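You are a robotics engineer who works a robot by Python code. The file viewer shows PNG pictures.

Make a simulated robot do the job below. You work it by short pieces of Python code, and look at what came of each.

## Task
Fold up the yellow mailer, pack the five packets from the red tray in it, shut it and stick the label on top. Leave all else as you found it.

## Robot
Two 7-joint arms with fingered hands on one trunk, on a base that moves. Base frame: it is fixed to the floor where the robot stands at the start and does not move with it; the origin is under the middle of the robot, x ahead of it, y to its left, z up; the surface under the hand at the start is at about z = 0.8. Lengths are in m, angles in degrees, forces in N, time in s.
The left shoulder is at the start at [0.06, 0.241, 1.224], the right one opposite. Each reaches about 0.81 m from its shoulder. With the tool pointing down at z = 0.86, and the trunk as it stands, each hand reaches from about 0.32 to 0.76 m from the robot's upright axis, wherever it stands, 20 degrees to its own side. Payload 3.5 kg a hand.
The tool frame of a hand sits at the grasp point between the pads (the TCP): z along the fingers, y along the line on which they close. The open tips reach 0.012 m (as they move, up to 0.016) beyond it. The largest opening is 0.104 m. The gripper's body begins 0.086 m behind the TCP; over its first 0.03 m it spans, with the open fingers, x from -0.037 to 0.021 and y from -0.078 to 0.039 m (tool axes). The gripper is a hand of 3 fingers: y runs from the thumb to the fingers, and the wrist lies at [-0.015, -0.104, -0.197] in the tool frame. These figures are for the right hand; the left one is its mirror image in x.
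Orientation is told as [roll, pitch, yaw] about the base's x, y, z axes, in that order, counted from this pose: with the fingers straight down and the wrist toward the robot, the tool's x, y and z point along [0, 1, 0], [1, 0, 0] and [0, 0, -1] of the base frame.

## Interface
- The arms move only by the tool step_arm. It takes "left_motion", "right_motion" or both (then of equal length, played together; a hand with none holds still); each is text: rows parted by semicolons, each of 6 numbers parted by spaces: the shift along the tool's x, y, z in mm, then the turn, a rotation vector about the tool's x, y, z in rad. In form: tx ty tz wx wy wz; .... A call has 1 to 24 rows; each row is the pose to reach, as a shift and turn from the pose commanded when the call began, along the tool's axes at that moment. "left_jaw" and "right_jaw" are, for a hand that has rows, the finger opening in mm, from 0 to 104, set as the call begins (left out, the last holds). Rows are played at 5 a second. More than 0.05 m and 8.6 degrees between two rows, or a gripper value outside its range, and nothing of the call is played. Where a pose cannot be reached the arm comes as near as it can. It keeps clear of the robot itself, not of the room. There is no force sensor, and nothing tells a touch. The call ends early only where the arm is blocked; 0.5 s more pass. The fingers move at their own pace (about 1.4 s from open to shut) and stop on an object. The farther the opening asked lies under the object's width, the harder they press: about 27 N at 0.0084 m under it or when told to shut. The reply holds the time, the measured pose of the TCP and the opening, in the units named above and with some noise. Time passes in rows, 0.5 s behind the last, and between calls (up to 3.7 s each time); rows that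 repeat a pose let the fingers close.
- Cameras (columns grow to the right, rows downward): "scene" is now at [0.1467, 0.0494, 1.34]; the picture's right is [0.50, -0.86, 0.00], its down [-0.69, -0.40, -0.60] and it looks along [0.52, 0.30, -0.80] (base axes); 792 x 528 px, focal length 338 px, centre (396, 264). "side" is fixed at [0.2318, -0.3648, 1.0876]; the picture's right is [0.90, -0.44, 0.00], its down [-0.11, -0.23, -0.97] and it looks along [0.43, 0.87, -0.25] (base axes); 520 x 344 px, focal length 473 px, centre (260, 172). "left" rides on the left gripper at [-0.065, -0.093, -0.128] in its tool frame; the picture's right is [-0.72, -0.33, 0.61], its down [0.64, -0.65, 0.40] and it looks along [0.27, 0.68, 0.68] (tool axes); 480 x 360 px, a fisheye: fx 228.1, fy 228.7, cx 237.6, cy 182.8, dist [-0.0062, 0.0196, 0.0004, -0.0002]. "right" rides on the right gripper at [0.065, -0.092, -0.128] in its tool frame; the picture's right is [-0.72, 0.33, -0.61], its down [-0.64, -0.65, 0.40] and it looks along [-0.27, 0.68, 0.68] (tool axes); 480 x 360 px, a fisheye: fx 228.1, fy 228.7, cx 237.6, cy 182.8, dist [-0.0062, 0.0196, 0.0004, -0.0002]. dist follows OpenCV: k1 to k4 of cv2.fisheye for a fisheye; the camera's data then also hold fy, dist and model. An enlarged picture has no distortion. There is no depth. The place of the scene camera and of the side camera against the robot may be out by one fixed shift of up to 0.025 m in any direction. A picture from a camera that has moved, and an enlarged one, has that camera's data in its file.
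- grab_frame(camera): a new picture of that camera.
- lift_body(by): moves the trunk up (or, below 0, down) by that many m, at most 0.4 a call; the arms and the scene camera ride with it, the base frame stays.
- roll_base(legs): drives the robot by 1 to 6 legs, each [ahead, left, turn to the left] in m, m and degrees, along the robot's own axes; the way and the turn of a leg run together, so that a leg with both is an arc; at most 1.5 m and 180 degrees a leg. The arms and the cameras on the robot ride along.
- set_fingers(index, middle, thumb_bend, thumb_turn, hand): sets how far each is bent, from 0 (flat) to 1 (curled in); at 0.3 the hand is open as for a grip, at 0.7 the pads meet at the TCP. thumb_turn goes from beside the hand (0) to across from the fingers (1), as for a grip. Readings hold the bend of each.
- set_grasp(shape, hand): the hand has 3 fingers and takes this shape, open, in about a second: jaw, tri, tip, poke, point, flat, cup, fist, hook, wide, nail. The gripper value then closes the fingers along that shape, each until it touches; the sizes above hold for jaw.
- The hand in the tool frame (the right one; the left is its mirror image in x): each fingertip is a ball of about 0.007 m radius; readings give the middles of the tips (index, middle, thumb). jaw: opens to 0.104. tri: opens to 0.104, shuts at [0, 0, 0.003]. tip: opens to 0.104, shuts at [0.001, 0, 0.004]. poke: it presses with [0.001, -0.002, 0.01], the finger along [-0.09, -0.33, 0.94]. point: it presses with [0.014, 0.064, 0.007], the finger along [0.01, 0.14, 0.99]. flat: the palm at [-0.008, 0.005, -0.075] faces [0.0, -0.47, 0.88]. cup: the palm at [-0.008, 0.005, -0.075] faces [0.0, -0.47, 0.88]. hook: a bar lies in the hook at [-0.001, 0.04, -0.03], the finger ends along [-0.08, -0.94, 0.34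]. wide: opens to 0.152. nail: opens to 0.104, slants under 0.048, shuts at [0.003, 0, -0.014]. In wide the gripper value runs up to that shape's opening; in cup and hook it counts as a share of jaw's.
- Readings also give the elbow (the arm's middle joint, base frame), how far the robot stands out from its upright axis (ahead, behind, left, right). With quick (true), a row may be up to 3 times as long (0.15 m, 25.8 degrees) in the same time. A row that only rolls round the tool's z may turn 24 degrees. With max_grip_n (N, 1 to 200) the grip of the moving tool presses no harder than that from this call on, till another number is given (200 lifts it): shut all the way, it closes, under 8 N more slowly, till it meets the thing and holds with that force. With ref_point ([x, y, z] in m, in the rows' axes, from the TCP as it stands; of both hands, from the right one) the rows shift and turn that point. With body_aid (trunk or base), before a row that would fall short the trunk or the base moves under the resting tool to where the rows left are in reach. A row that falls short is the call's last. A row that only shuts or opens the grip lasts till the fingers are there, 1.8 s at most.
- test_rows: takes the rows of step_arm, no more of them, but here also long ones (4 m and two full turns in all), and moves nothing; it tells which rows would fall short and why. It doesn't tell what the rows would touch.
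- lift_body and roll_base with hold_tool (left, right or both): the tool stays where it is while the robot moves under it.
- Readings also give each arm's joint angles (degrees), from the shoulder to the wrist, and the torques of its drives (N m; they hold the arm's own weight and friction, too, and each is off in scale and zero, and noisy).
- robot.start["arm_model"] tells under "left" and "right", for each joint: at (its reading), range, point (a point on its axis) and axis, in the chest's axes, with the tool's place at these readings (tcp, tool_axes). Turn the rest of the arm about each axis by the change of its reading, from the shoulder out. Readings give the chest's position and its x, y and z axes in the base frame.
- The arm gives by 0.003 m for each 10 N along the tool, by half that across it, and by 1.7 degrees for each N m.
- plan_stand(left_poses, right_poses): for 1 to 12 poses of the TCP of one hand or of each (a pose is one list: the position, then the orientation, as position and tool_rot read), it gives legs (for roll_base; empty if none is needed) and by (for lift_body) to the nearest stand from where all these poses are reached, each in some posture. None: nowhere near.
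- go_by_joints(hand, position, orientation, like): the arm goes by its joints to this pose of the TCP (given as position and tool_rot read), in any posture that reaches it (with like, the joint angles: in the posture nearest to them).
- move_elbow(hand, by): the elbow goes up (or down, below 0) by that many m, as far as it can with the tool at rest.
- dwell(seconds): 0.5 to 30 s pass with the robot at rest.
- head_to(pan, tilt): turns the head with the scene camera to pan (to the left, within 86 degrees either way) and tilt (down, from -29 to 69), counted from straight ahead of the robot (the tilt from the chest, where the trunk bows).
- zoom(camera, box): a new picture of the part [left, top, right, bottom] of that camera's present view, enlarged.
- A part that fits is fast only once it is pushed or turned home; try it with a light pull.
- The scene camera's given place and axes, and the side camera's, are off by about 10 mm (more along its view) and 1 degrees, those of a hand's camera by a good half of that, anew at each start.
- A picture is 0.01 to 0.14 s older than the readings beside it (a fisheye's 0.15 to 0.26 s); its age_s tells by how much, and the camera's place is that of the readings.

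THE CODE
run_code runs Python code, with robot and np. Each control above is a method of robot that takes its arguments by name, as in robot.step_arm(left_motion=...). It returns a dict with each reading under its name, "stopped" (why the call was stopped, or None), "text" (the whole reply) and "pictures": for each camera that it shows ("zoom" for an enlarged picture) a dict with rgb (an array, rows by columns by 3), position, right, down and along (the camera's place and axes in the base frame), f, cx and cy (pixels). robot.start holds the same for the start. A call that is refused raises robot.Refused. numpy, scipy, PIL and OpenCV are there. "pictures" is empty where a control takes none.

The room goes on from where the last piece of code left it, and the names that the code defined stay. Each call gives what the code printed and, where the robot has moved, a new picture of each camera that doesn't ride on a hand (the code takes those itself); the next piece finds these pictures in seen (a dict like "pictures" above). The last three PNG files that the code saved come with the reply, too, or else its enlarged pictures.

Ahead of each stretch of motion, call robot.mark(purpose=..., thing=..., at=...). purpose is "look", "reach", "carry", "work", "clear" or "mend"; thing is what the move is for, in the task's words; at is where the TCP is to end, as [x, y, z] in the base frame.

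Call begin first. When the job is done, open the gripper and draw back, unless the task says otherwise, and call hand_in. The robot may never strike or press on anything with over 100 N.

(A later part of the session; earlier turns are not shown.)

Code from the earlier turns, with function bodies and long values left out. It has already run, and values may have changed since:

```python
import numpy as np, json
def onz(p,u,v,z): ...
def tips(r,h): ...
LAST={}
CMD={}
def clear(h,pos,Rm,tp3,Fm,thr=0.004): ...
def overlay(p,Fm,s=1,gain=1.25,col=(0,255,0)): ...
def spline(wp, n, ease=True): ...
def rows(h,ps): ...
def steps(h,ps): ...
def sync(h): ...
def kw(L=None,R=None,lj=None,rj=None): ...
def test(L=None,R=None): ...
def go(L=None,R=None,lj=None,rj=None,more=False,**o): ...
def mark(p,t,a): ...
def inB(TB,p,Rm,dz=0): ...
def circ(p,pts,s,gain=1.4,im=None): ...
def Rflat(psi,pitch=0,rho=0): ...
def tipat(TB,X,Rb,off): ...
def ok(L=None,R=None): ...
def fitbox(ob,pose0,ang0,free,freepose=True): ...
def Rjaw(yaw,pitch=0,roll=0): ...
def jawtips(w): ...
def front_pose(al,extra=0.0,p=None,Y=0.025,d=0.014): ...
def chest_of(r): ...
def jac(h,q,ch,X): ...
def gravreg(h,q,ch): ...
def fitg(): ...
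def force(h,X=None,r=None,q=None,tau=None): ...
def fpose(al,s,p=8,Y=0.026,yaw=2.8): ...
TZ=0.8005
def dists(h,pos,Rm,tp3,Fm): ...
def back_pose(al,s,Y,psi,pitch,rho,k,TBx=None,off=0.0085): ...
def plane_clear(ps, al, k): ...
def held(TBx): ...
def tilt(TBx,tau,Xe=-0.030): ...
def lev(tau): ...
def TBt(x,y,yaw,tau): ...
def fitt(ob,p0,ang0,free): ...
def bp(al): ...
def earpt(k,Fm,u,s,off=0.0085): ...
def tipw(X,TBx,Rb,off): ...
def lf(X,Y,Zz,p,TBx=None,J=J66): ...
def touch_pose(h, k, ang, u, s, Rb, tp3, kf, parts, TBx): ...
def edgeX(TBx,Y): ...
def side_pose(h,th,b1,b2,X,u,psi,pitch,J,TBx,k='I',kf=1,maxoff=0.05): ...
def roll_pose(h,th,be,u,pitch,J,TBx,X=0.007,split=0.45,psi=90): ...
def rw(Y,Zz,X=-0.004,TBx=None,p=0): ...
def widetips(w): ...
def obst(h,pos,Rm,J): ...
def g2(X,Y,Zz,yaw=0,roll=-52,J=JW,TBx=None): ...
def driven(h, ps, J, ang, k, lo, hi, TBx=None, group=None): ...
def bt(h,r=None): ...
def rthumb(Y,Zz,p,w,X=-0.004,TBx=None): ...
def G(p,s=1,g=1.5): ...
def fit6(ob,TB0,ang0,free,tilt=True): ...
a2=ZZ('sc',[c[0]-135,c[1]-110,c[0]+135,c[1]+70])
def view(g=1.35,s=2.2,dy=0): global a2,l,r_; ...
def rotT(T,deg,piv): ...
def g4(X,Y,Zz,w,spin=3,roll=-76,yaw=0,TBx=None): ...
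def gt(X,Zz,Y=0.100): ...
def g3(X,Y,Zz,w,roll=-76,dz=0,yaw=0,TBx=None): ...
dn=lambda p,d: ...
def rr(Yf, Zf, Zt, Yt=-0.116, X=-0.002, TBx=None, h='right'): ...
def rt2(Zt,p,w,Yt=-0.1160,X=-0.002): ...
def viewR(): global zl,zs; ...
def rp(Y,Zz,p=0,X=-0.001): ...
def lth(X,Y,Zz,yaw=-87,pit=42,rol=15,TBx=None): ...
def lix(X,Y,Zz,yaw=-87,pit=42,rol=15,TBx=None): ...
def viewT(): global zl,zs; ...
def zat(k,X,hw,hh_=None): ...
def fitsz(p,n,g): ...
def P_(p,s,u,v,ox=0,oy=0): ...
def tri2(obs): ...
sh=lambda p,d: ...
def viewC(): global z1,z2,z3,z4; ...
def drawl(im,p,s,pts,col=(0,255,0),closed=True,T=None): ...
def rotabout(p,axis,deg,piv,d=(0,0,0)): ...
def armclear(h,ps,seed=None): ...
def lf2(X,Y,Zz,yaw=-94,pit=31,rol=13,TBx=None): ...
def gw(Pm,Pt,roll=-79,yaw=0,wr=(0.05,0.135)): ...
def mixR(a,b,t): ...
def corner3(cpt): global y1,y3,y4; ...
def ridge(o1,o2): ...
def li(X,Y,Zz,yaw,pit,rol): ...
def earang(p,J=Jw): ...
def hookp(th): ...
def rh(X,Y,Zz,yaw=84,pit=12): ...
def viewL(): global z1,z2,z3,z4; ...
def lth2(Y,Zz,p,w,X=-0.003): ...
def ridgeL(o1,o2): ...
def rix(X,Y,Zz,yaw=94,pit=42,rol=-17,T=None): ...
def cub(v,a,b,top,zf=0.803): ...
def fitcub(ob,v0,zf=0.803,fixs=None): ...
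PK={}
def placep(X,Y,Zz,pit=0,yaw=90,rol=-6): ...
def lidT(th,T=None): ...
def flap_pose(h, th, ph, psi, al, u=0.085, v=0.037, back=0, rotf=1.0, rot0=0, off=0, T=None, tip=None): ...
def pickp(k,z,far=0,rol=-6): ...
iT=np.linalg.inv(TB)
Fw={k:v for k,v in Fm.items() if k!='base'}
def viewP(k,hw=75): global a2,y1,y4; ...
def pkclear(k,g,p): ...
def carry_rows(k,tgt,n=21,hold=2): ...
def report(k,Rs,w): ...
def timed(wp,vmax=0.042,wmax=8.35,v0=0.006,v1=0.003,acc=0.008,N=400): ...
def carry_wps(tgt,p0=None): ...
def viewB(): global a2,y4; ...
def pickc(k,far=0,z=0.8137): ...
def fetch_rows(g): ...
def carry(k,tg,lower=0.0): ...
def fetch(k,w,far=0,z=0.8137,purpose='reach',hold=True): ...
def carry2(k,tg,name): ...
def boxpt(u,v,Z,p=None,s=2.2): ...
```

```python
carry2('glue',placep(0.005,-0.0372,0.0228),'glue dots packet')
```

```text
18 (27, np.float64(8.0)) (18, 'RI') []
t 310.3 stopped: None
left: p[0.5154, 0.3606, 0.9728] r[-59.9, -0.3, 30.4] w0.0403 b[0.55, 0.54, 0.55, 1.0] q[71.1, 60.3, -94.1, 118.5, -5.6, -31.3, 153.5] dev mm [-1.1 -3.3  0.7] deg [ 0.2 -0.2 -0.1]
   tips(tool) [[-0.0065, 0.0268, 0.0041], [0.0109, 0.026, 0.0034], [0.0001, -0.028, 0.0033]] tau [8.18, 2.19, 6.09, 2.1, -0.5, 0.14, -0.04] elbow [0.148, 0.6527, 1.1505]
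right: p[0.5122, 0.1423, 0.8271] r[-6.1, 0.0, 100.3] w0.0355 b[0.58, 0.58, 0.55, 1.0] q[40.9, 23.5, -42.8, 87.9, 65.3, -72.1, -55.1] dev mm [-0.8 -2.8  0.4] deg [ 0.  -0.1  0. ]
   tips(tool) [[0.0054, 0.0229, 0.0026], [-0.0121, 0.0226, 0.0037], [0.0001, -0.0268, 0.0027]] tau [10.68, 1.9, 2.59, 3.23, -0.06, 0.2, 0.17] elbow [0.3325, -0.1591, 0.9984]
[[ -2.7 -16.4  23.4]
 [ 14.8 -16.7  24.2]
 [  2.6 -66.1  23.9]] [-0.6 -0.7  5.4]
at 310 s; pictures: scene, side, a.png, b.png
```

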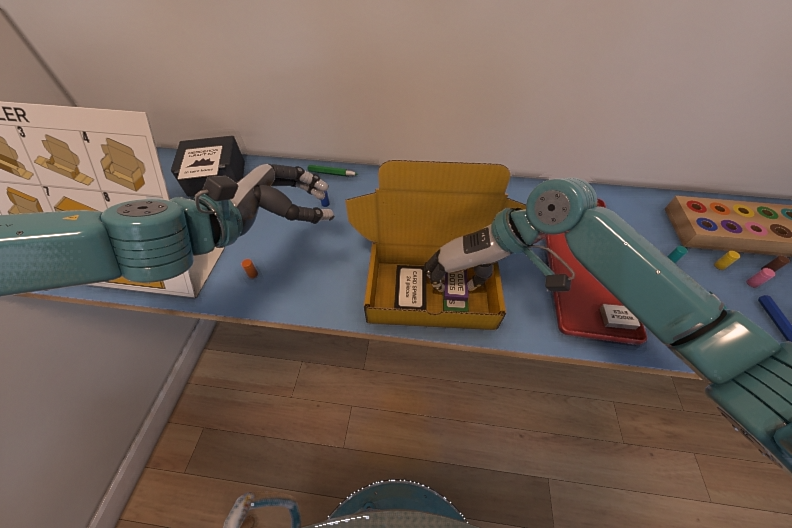

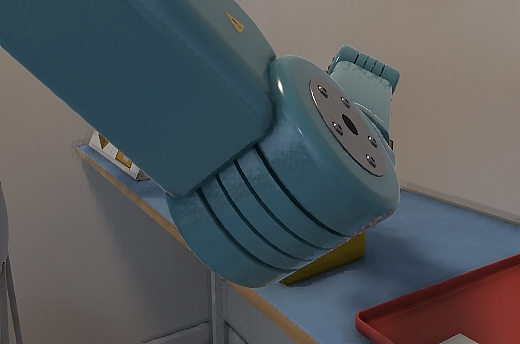

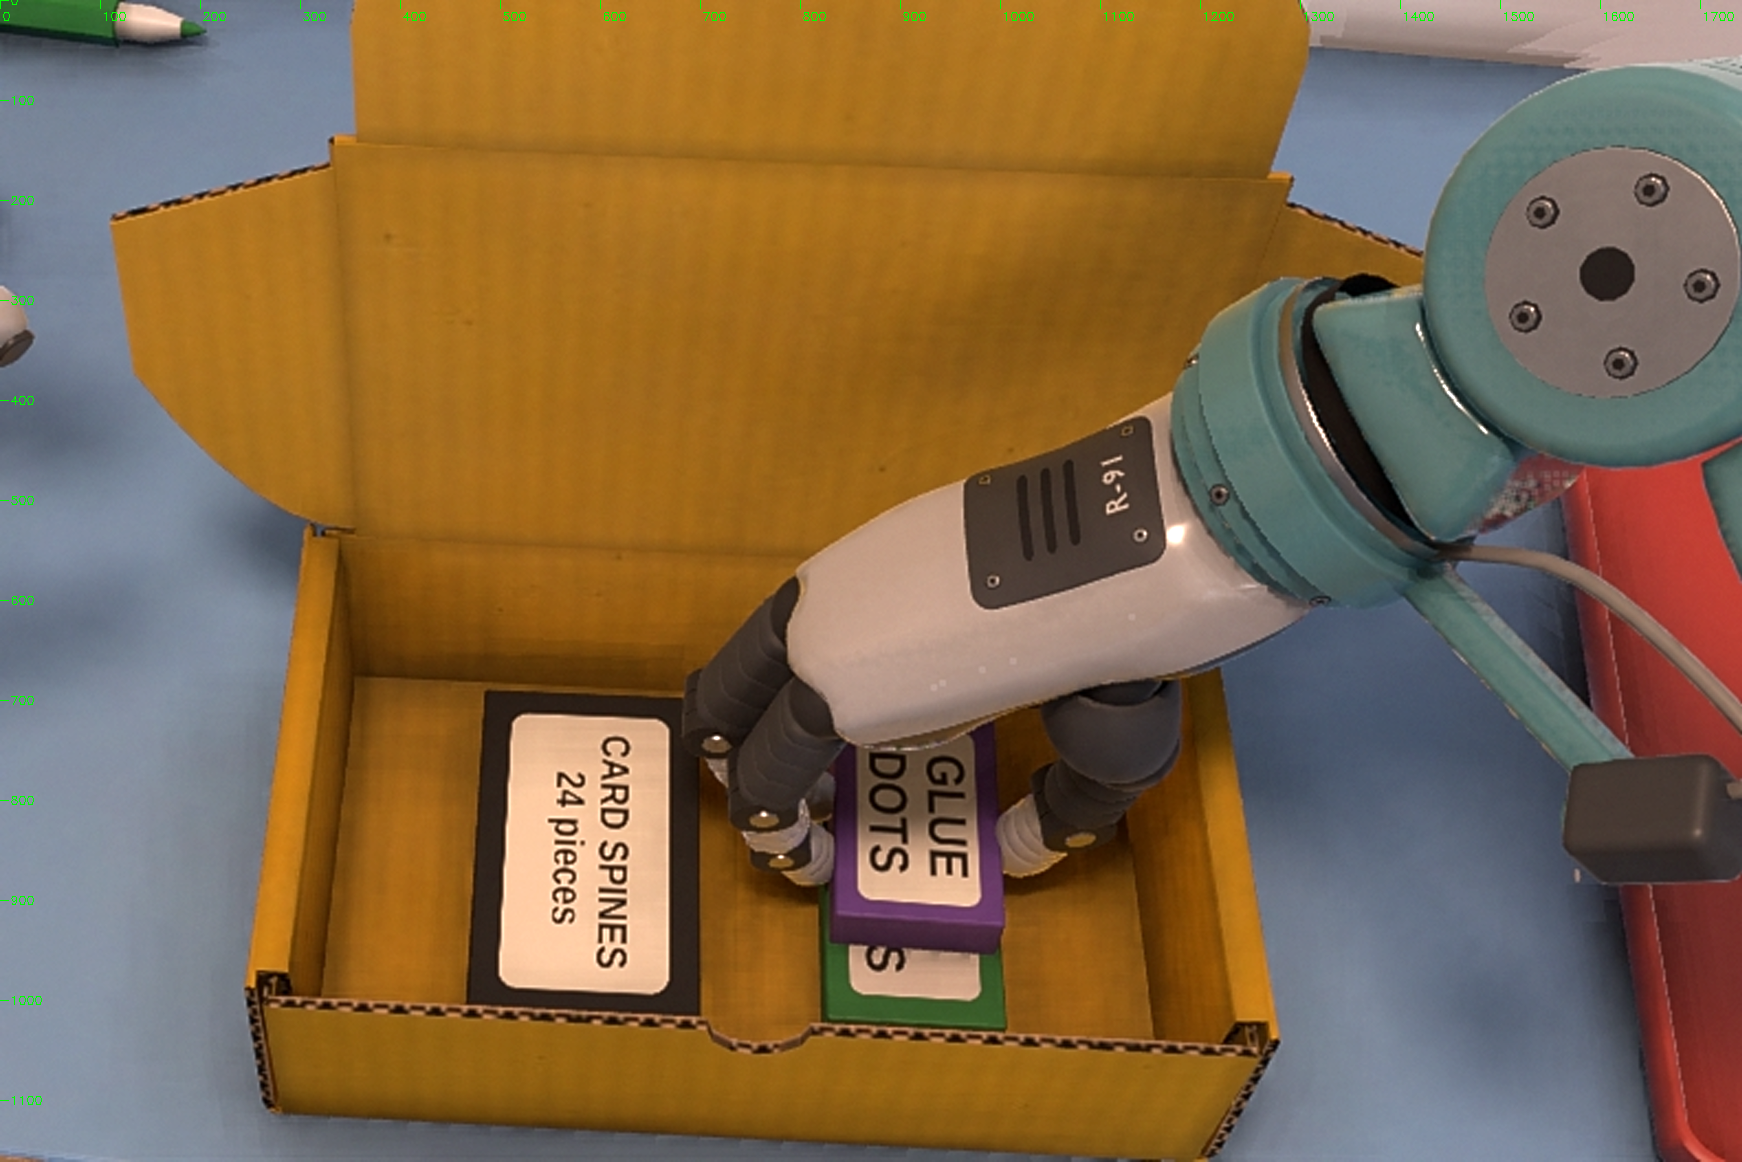

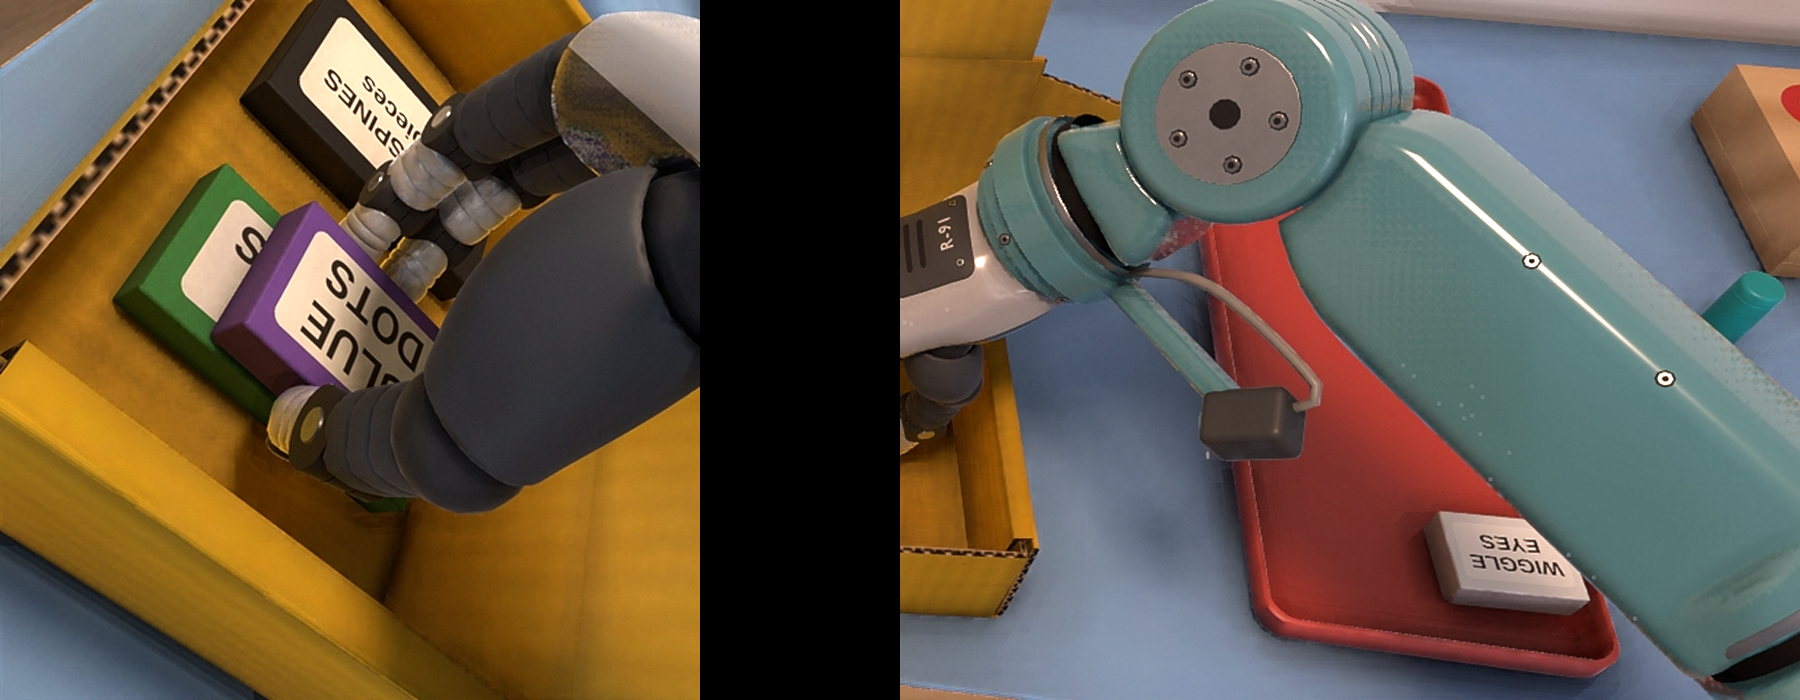

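```python
fetch('felt',56,z=0.8128)
```

```text
20 (40, np.float64(8.0)) []
t 315.8 stopped: None
left: p[0.5158, 0.3607, 0.9726] r[-59.9, -0.2, 30.4] w0.0403 b[0.55, 0.54, 0.55, 1.0] q[71.2, 60.3, -94.1, 118.6, -5.5, -31.4, 153.4] dev mm [-0.7 -3.2  0.5] deg [ 0.2 -0.1 -0.1]
   tips(tool) [[-0.0065, 0.0268, 0.0041], [0.0109, 0.026, 0.0034], [0.0001, -0.028, 0.0033]] tau [8.6, 2.3, 5.87, 2.03, -0.46, 0.11, -0.04] elbow [0.1496, 0.651, 1.1463]
right: p[0.7685, -0.0766, 0.8177] r[-5.8, -0.2, 6.6] w0.0539 b[0.49, 0.49, 0.5, 1.0] q[58.6, 17.5, -25.5, 36.7, 20.4, -48.3, 7.0] dev mm [-1.  -1.7  0.1] deg [ 0.2 -0.2 -0.2]
   tips(tool) [[0.0058, 0.0356, 0.0038], [-0.0114, 0.0348, 0.0044], [-0.0002, -0.0354, 0.0036]] tau [16.55, 2.08, 1.37, 4.31, -0.05, 0.55, 0.19] elbow [0.3876, -0.1256, 1.0651]
[[ 0.8033 -0.0672  0.8135]
 [ 0.8044 -0.0843  0.8146]
 [ 0.7334 -0.0812  0.814 ]] [-0.6 -0.2  2.2]
at 316 s; pictures: scene, side, b.png, a.png
```

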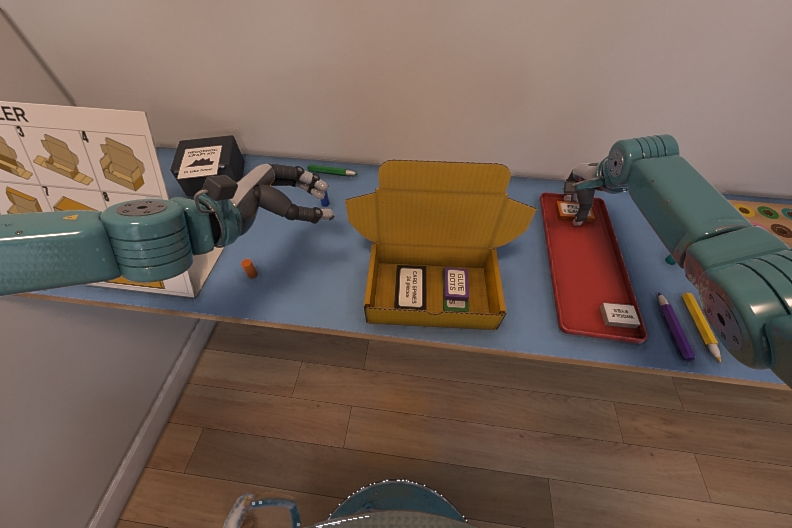

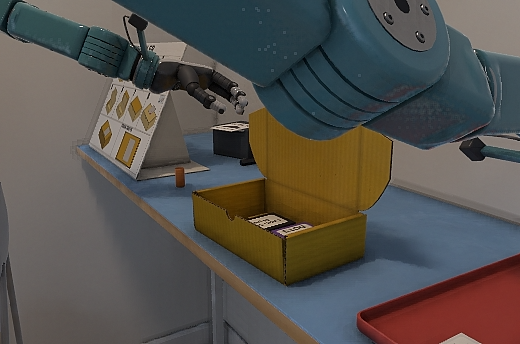

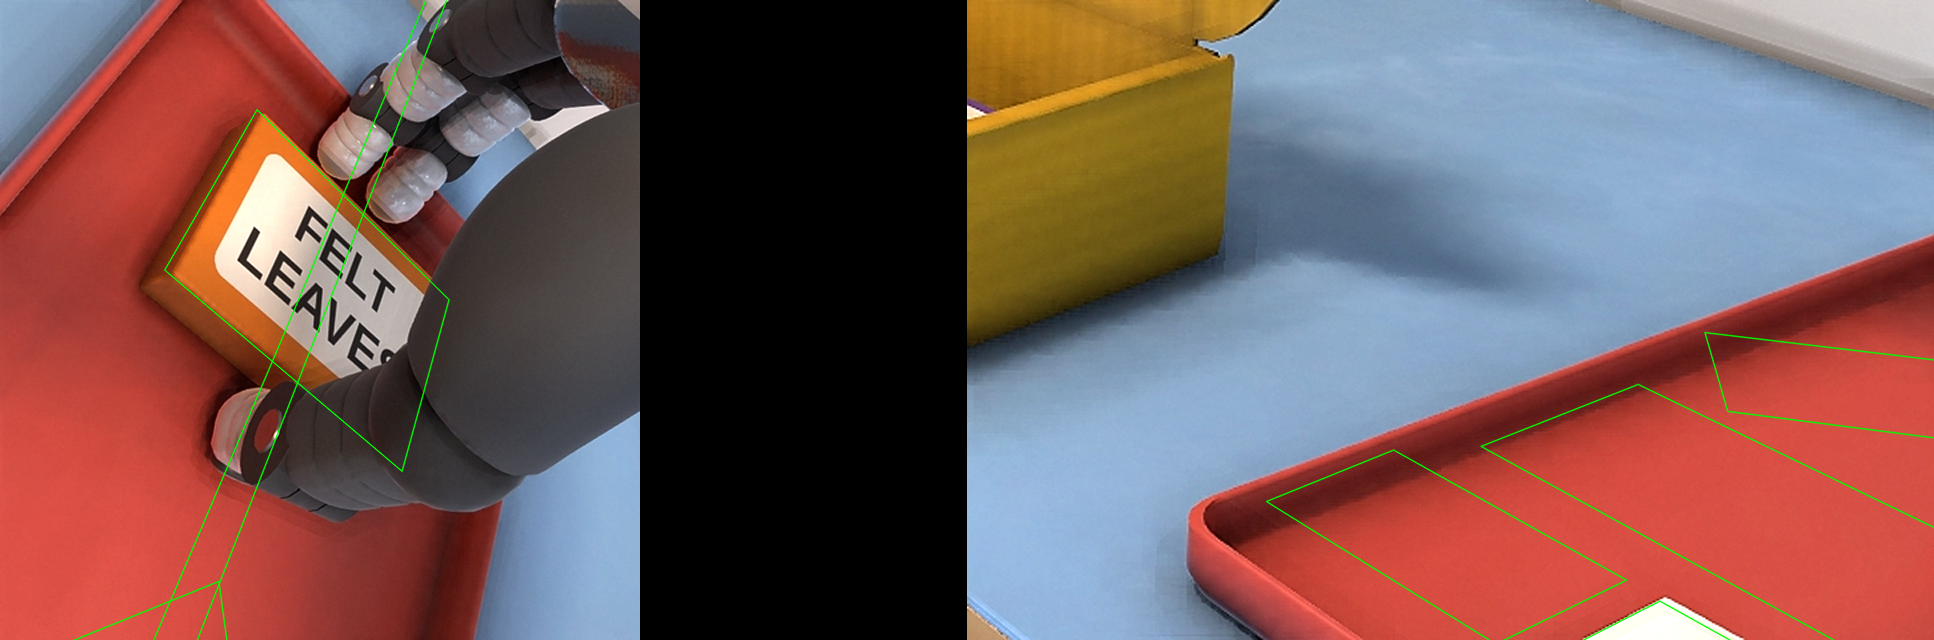

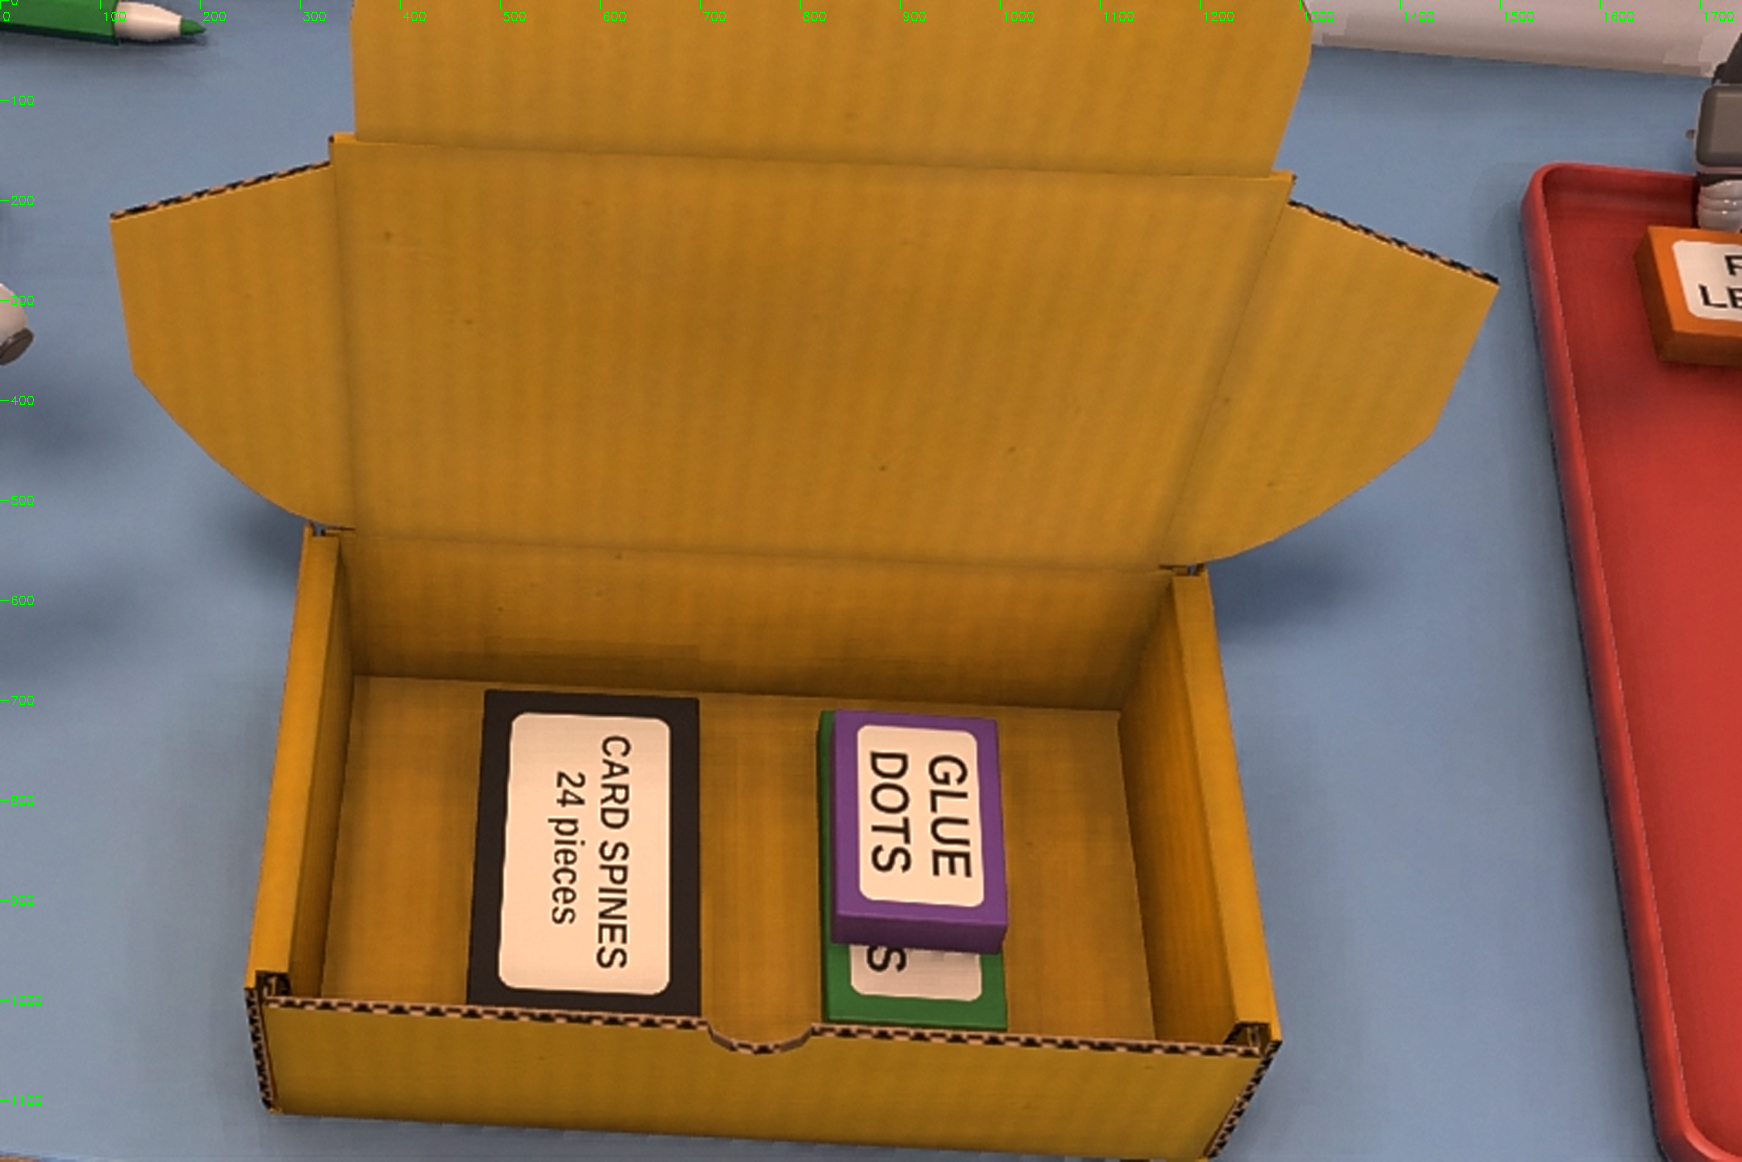

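```python
tg=placep(0.005,0.0375,0.0255)
mark('carry','felt leaves packet',tg[0])
r=go(None,[CMD['right']],rj=0,max_grip_n=10,more=True); print(force('right'))
assert 0.038<r['right_gripper_width']<0.047
carry2('felt',tg,'felt leaves packet')
```

```text
t 316.9 stopped: None
left: p[0.5159, 0.3607, 0.9725] r[-59.9, -0.2, 30.4] w0.0403 b[0.55, 0.54, 0.55, 1.0] q[71.3, 60.3, -94.1, 118.6, -5.5, -31.4, 153.4] dev mm [-0.6 -3.2  0.4] deg [ 0.2 -0.1 -0.1]
   tips(tool) [[-0.0065, 0.0268, 0.0041], [0.0109, 0.026, 0.0034], [0.0001, -0.028, 0.0033]] tau [8.69, 2.17, 5.7, 2.55, -0.44, 0.11, -0.05] elbow [0.1496, 0.651, 1.1463]
right: p[0.7684, -0.0765, 0.8173] r[-5.8, -0.1, 6.6] w0.0412 b[0.55, 0.54, 0.54, 1.0] q[58.6, 17.5, -25.5, 36.5, 20.5, -48.3, 6.9] dev mm [-1.1 -1.6 -0.3] deg [ 0.2 -0.1 -0.2]
   tips(tool) [[0.0054, 0.0272, 0.0034], [-0.0104, 0.0266, 0.0043], [0.0, -0.0284, 0.0029]] tau [16.96, 2.11, 2.17, 4.62, -0.1, 0.58, 0.21] elbow [0.3876, -0.1256, 1.0651]
[-0.1 -0.1  0.9]
19 (41, np.float64(8.0)) (19, 'K') [(18, ['LS/middle1:3', 'LS/middle:3', 'LI/middle1:3', 'LI/middle:3'])]
t 321.0 stopped: None
left: p[0.5158, 0.3607, 0.9727] r[-59.9, -0.2, 30.4] w0.0403 b[0.55, 0.54, 0.55, 1.0] q[71.3, 60.3, -94.1, 118.6, -5.5, -31.4, 153.4] dev mm [-0.7 -3.2  0.6] deg [ 0.2 -0.1 -0.1]
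   tips(tool) [[-0.0065, 0.0268, 0.0041], [0.0109, 0.026, 0.0034], [0.0001, -0.028, 0.0033]] tau [8.01, 2.24, 5.9, 2.19, -0.5, 0.17, -0.03] elbow [0.1496, 0.651, 1.1463]
right: p[0.4992, 0.2169, 0.8298] r[-6.0, 0.0, 100.1] w0.0389 b[0.55, 0.55, 0.54, 1.0] q[44.5, 13.6, -47.7, 82.9, 59.1, -70.6, -49.0] dev mm [-0.5 -1.7  0.4] deg [-0.  -0.  -0.2]
   tips(tool) [[0.006, 0.0263, 0.0041], [-0.0104, 0.0266, 0.0043], [0.0002, -0.0279, 0.0029]] tau [11.57, 0.73, 2.77, 3.32, 0.02, 0.01, 0.14] elbow [0.3379, -0.1077, 0.9964]
[[-2.6 62.7 24.6]
 [13.7 63.  26.1]
 [ 2.9  8.5 26.4]] [-0.1  1.3  3.9]
at 321 s; pictures: scene, side, a.png, b.png
```

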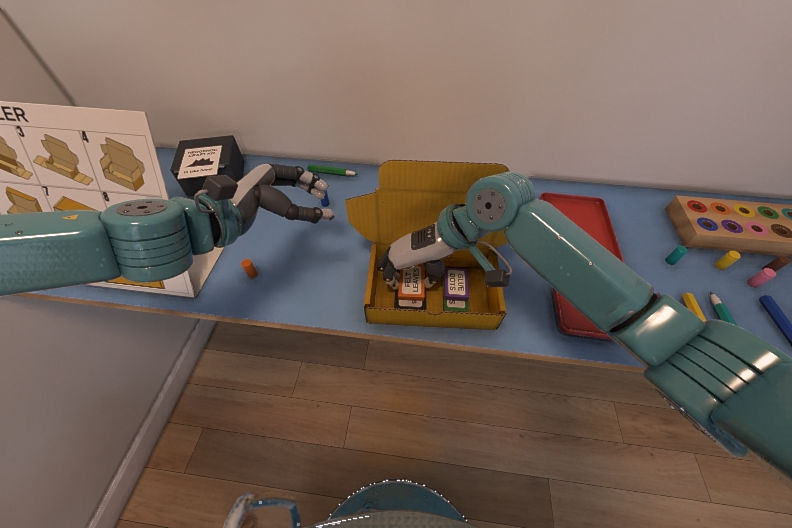

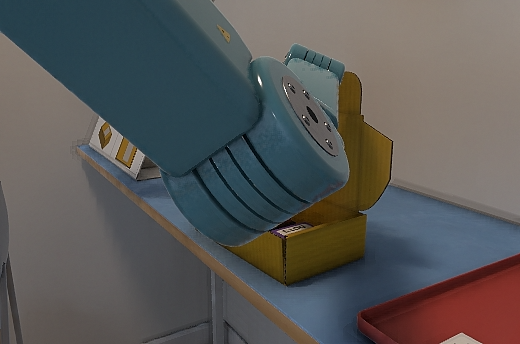

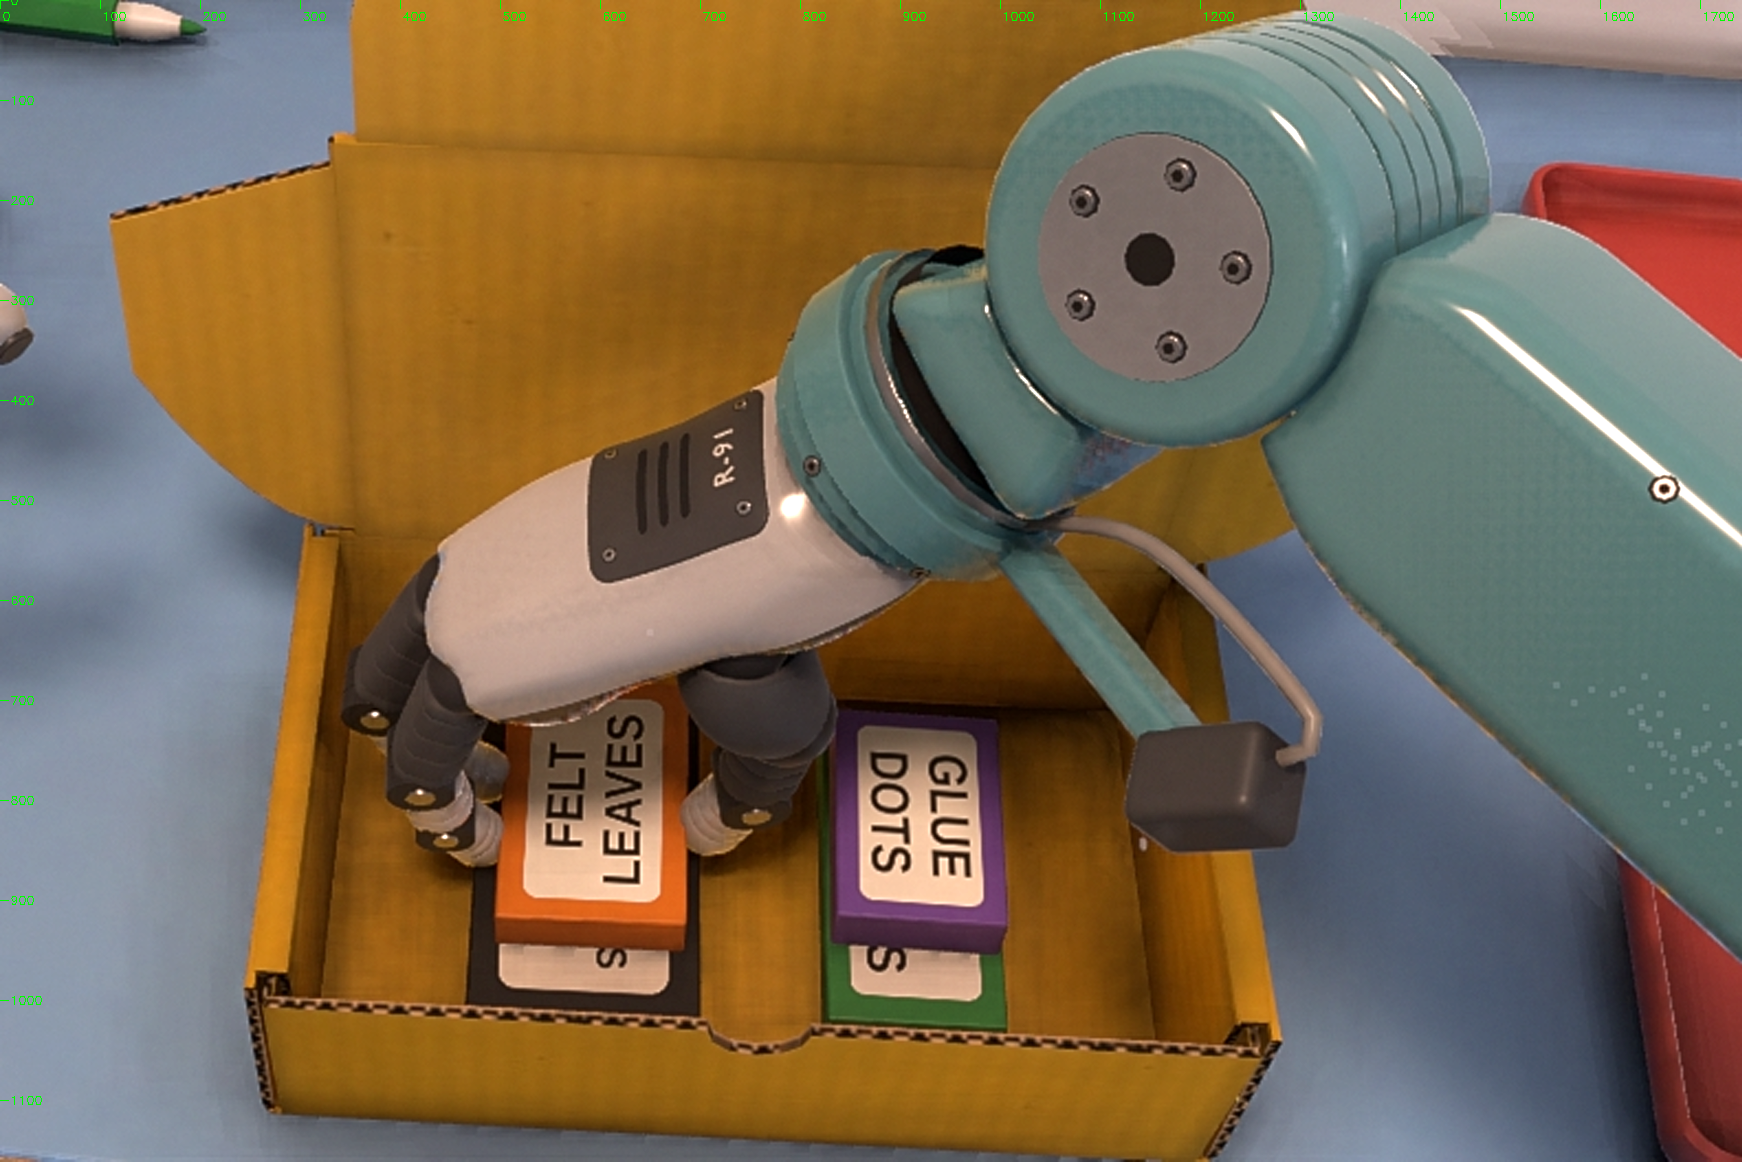

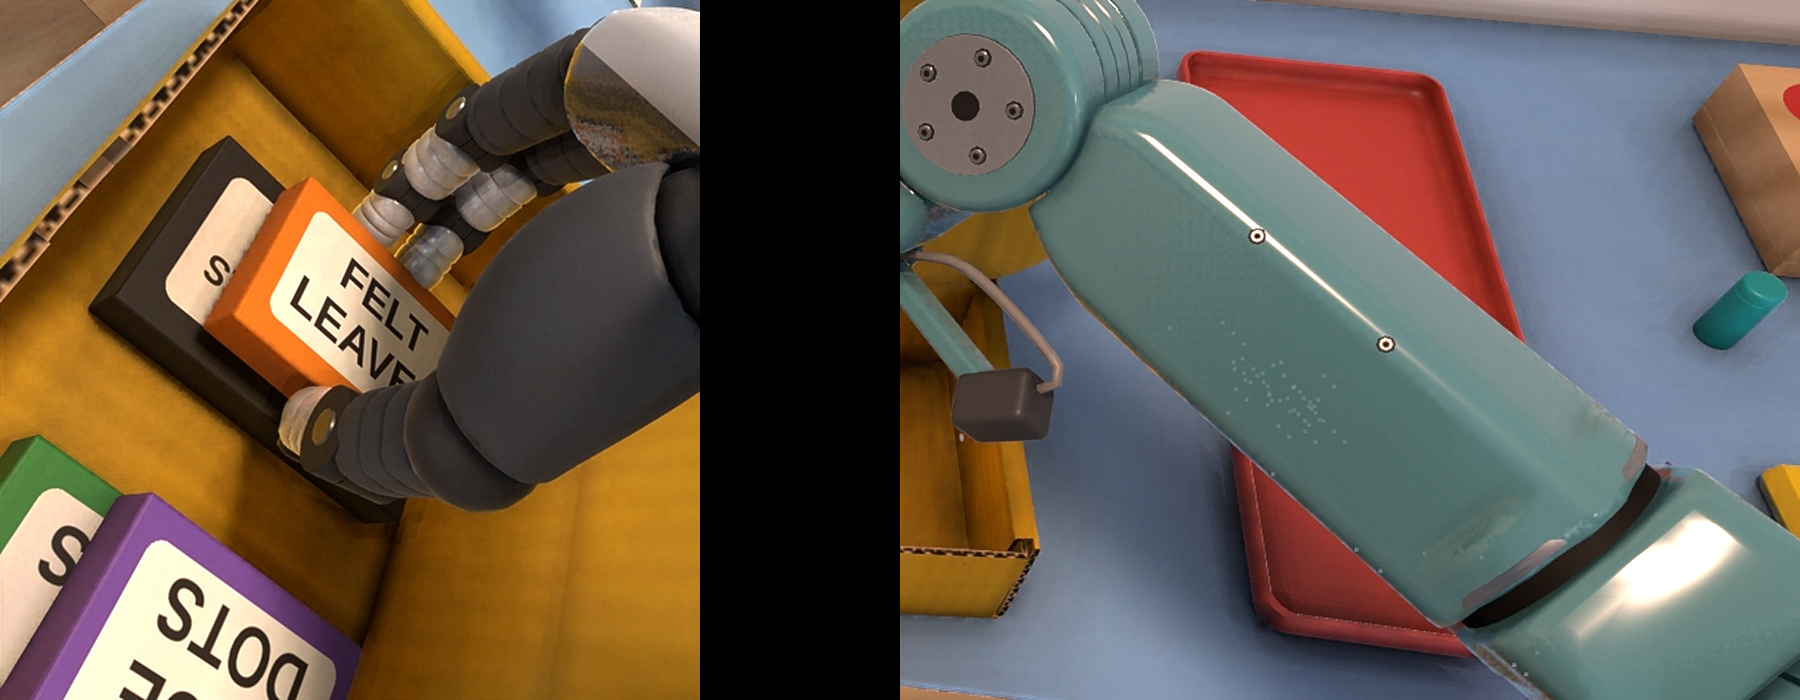

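```python
fetch('eyes',49,far=0.003,z=0.8135)
```

```text
19 (41, np.float64(8.1)) [(0, ['LS/middle1:2', 'LS/middle:2', 'LI/middle1:2', 'LI/middle:2'])]
t 326.1 stopped: None
left: p[0.5159, 0.3607, 0.9726] r[-59.9, -0.2, 30.4] w0.0403 b[0.55, 0.54, 0.55, 1.0] q[71.3, 60.4, -94.1, 118.7, -5.4, -31.4, 153.3] dev mm [-0.6 -3.2  0.5] deg [ 0.2 -0.1 -0.1]
   tips(tool) [[-0.0065, 0.0268, 0.0041], [0.0109, 0.026, 0.0034], [0.0001, -0.028, 0.0033]] tau [8.4, 2.22, 5.76, 2.41, -0.46, 0.11, -0.05] elbow [0.1496, 0.651, 1.1463]
right: p[0.5304, -0.1312, 0.8174] r[-5.8, -0.1, 6.9] w0.0487 b[0.51, 0.51, 0.51, 1.0] q[2.4, 39.3, -8.2, 115.2, 17.5, -69.5, 26.2] dev mm [ 0.2 -2.1 -0.9] deg [ 0.2 -0.1 -0. ]
   tips(tool) [[0.0059, 0.0321, 0.0033], [-0.0111, 0.031, 0.0035], [0.0011, -0.0316, 0.0027]] tau [7.31, 6.2, 3.76, 4.75, -0.26, 0.38, 0.16] elbow [0.1829, -0.274, 0.9827]
[[ 0.5616 -0.1218  0.8136]
 [ 0.5625 -0.1388  0.8151]
 [ 0.4989 -0.1342  0.8145]] [ 0.7 -0.5 -1. ]
at 326 s; pictures: scene, side, b.png, a.png
```

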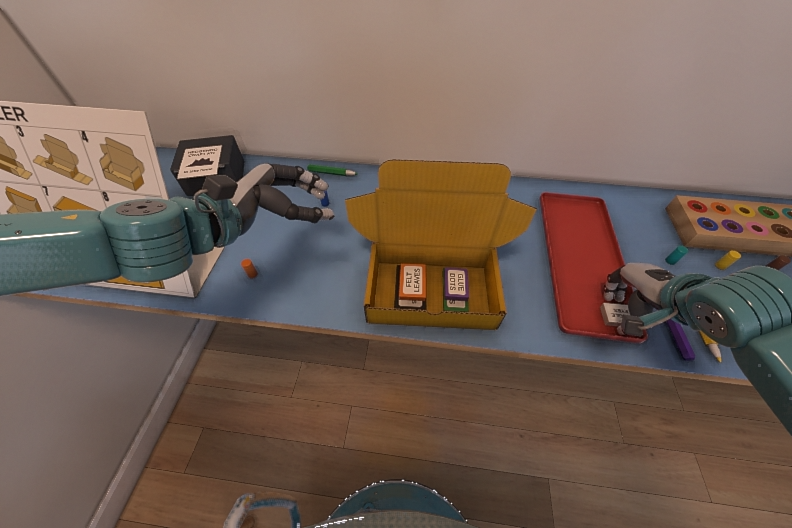

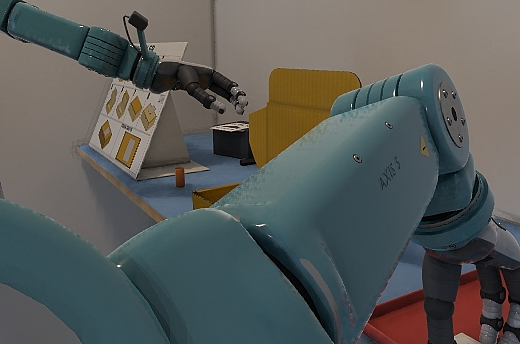

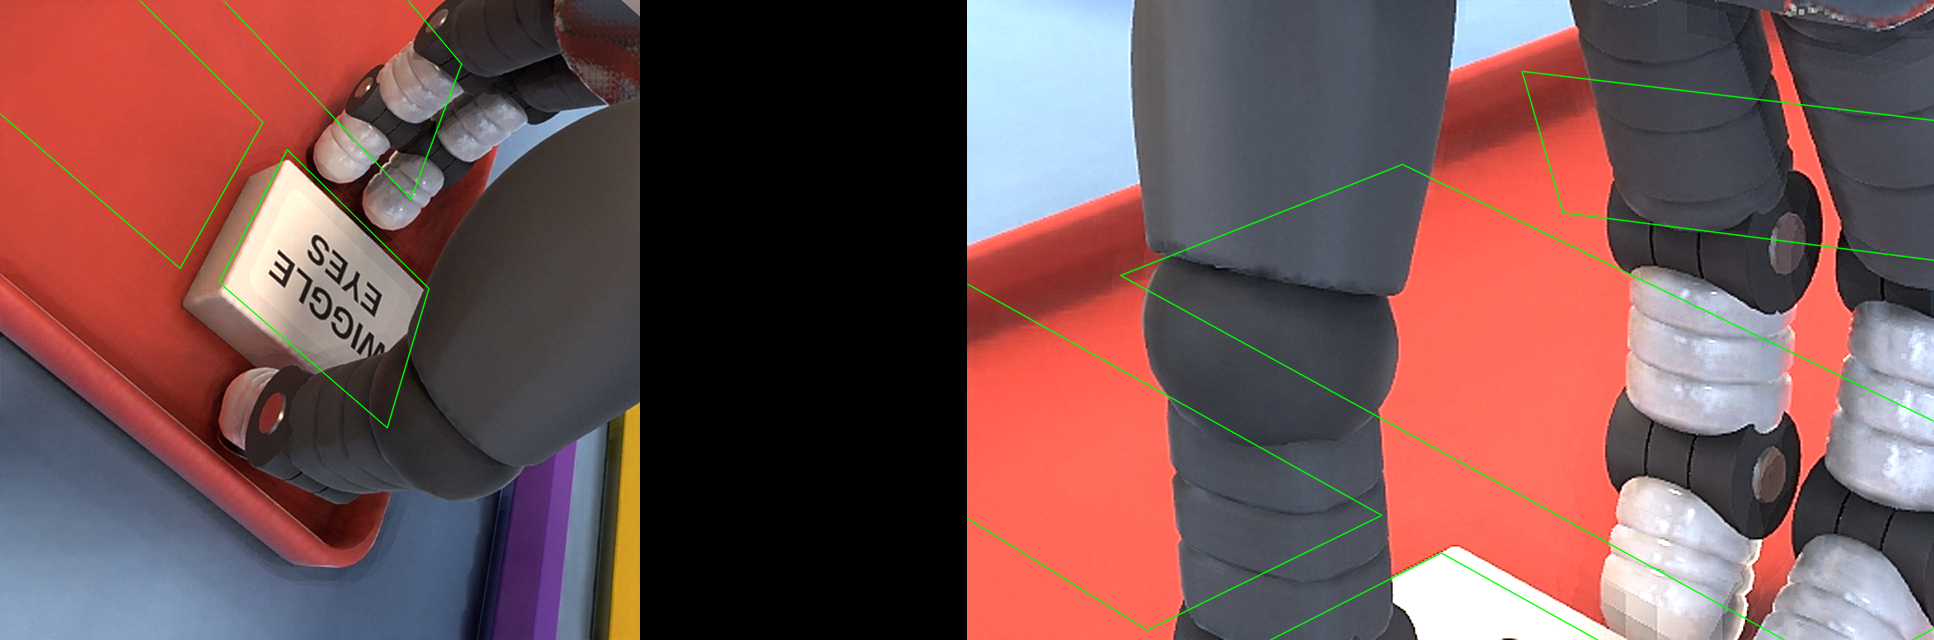

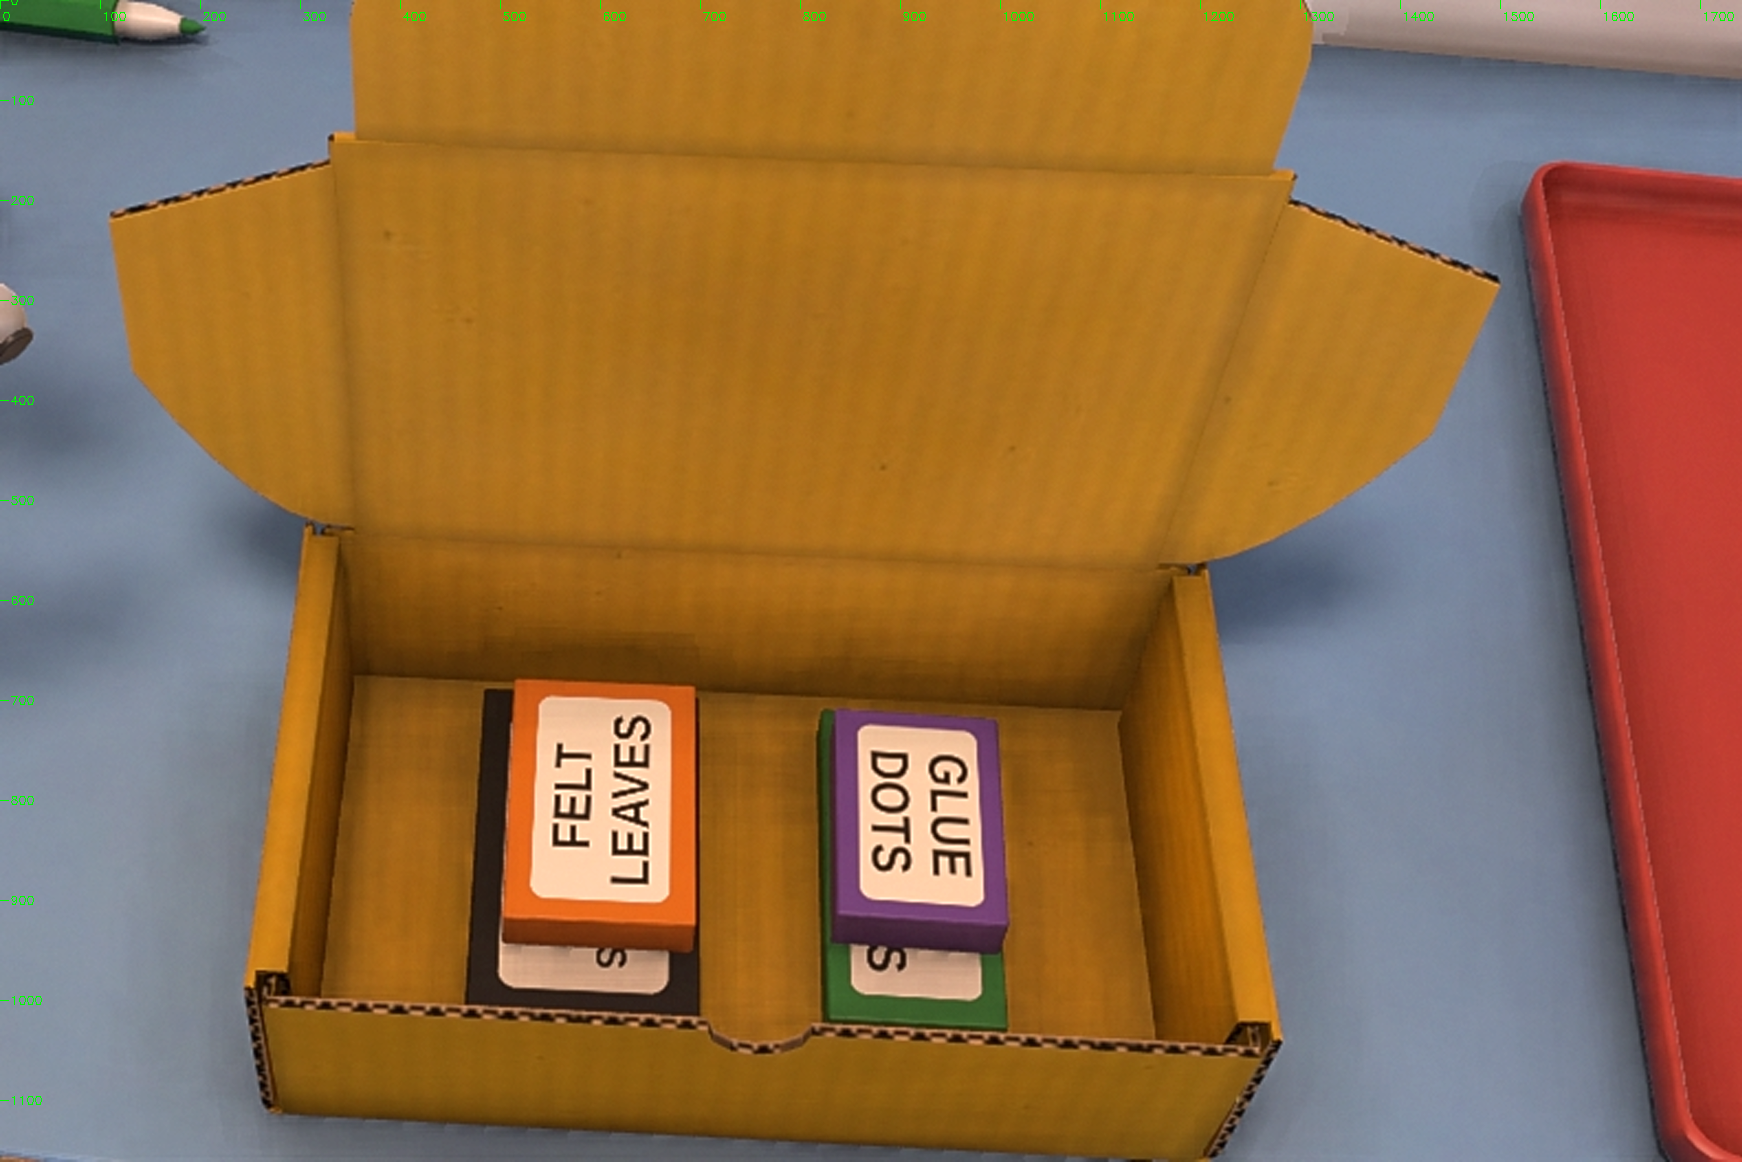

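```python
print([boxpt(u,v,0.027) for u,v in [(516,681),(695,687),(694,920),(503,914)]])
tg=placep(0.004,0.0345,0.0368)
mark('carry','wiggle eyes packet',tg[0])
r=go(None,[CMD['right']],rj=0,max_grip_n=10,more=True); print(force('right'))
assert 0.029<r['right_gripper_width']<0.039
carry2('eyes',tg,'wiggle eyes packet')
```

```text
[array([43.5, 57.2, 27. ]), array([44.3, 12.6, 27. ]), array([-23.5,  12.4,  27. ]), array([-24.6,  56.8,  27. ])]
t 327.4 stopped: None
left: p[0.5159, 0.3607, 0.9725] r[-59.9, -0.2, 30.4] w0.0403 b[0.55, 0.54, 0.55, 1.0] q[71.3, 60.4, -94.1, 118.7, -5.4, -31.4, 153.3] dev mm [-0.6 -3.2  0.4] deg [ 0.2 -0.1 -0.1]
   tips(tool) [[-0.0065, 0.0268, 0.0041], [0.0109, 0.026, 0.0034], [0.0001, -0.028, 0.0033]] tau [8.45, 2.29, 5.73, 2.41, -0.42, 0.12, -0.07] elbow [0.1496, 0.651, 1.1463]
right: p[0.5303, -0.1313, 0.8176] r[-5.8, -0.1, 6.9] w0.0326 b[0.59, 0.6, 0.56, 1.0] q[2.4, 39.3, -8.2, 115.2, 17.5, -69.5, 26.2] dev mm [ 0.1 -2.2 -0.7] deg [ 0.2 -0.1 -0. ]
   tips(tool) [[0.0065, 0.0203, 0.0049], [-0.0102, 0.0202, 0.0038], [-0.0004, -0.0258, 0.0031]] tau [7.44, 6.88, 3.48, 3.78, -0.21, 0.41, 0.13] elbow [0.1829, -0.274, 0.9827]
[-1.2 -0.2  1.8]
18 (40, np.float64(8.0)) (19, 'RI') []
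t 331.4 stopped: None
left: p[0.5154, 0.3605, 0.9729] r[-59.9, -0.3, 30.4] w0.0403 b[0.55, 0.54, 0.55, 1.0] q[71.2, 60.3, -94.1, 118.6, -5.5, -31.4, 153.4] dev mm [-1.1 -3.4  0.8] deg [ 0.2 -0.2 -0.1]
   tips(tool) [[-0.0065, 0.0268, 0.0041], [0.0109, 0.026, 0.0034], [0.0001, -0.028, 0.0033]] tau [8.23, 2.14, 5.72, 1.99, -0.49, 0.13, -0.05] elbow [0.1496, 0.651, 1.1463]
right: p[0.4987, 0.2141, 0.8429] r[-6.1, -0.1, 100.3] w0.0296 b[0.6, 0.6, 0.57, 1.0] q[45.2, 14.5, -47.7, 84.9, 59.8, -71.8, -47.6] dev mm [-0.5 -1.4  2.2] deg [ 0.1 -0.1  0. ]
   tips(tool) [[0.006, 0.0196, 0.0046], [-0.0105, 0.02, 0.0034], [-0.001, -0.0258, 0.0036]] tau [10.97, 0.35, 2.42, 2.69, -0.11, -0.06, 0.12] elbow [0.3429, -0.1076, 1.0035]
[[-3.6 53.4 37.2]
 [12.7 53.8 40.2]
 [ 3.3  8.  38.9]] [-0.3  0.3  6.2]
at 331 s; pictures: scene, side, a.png, b.png
```

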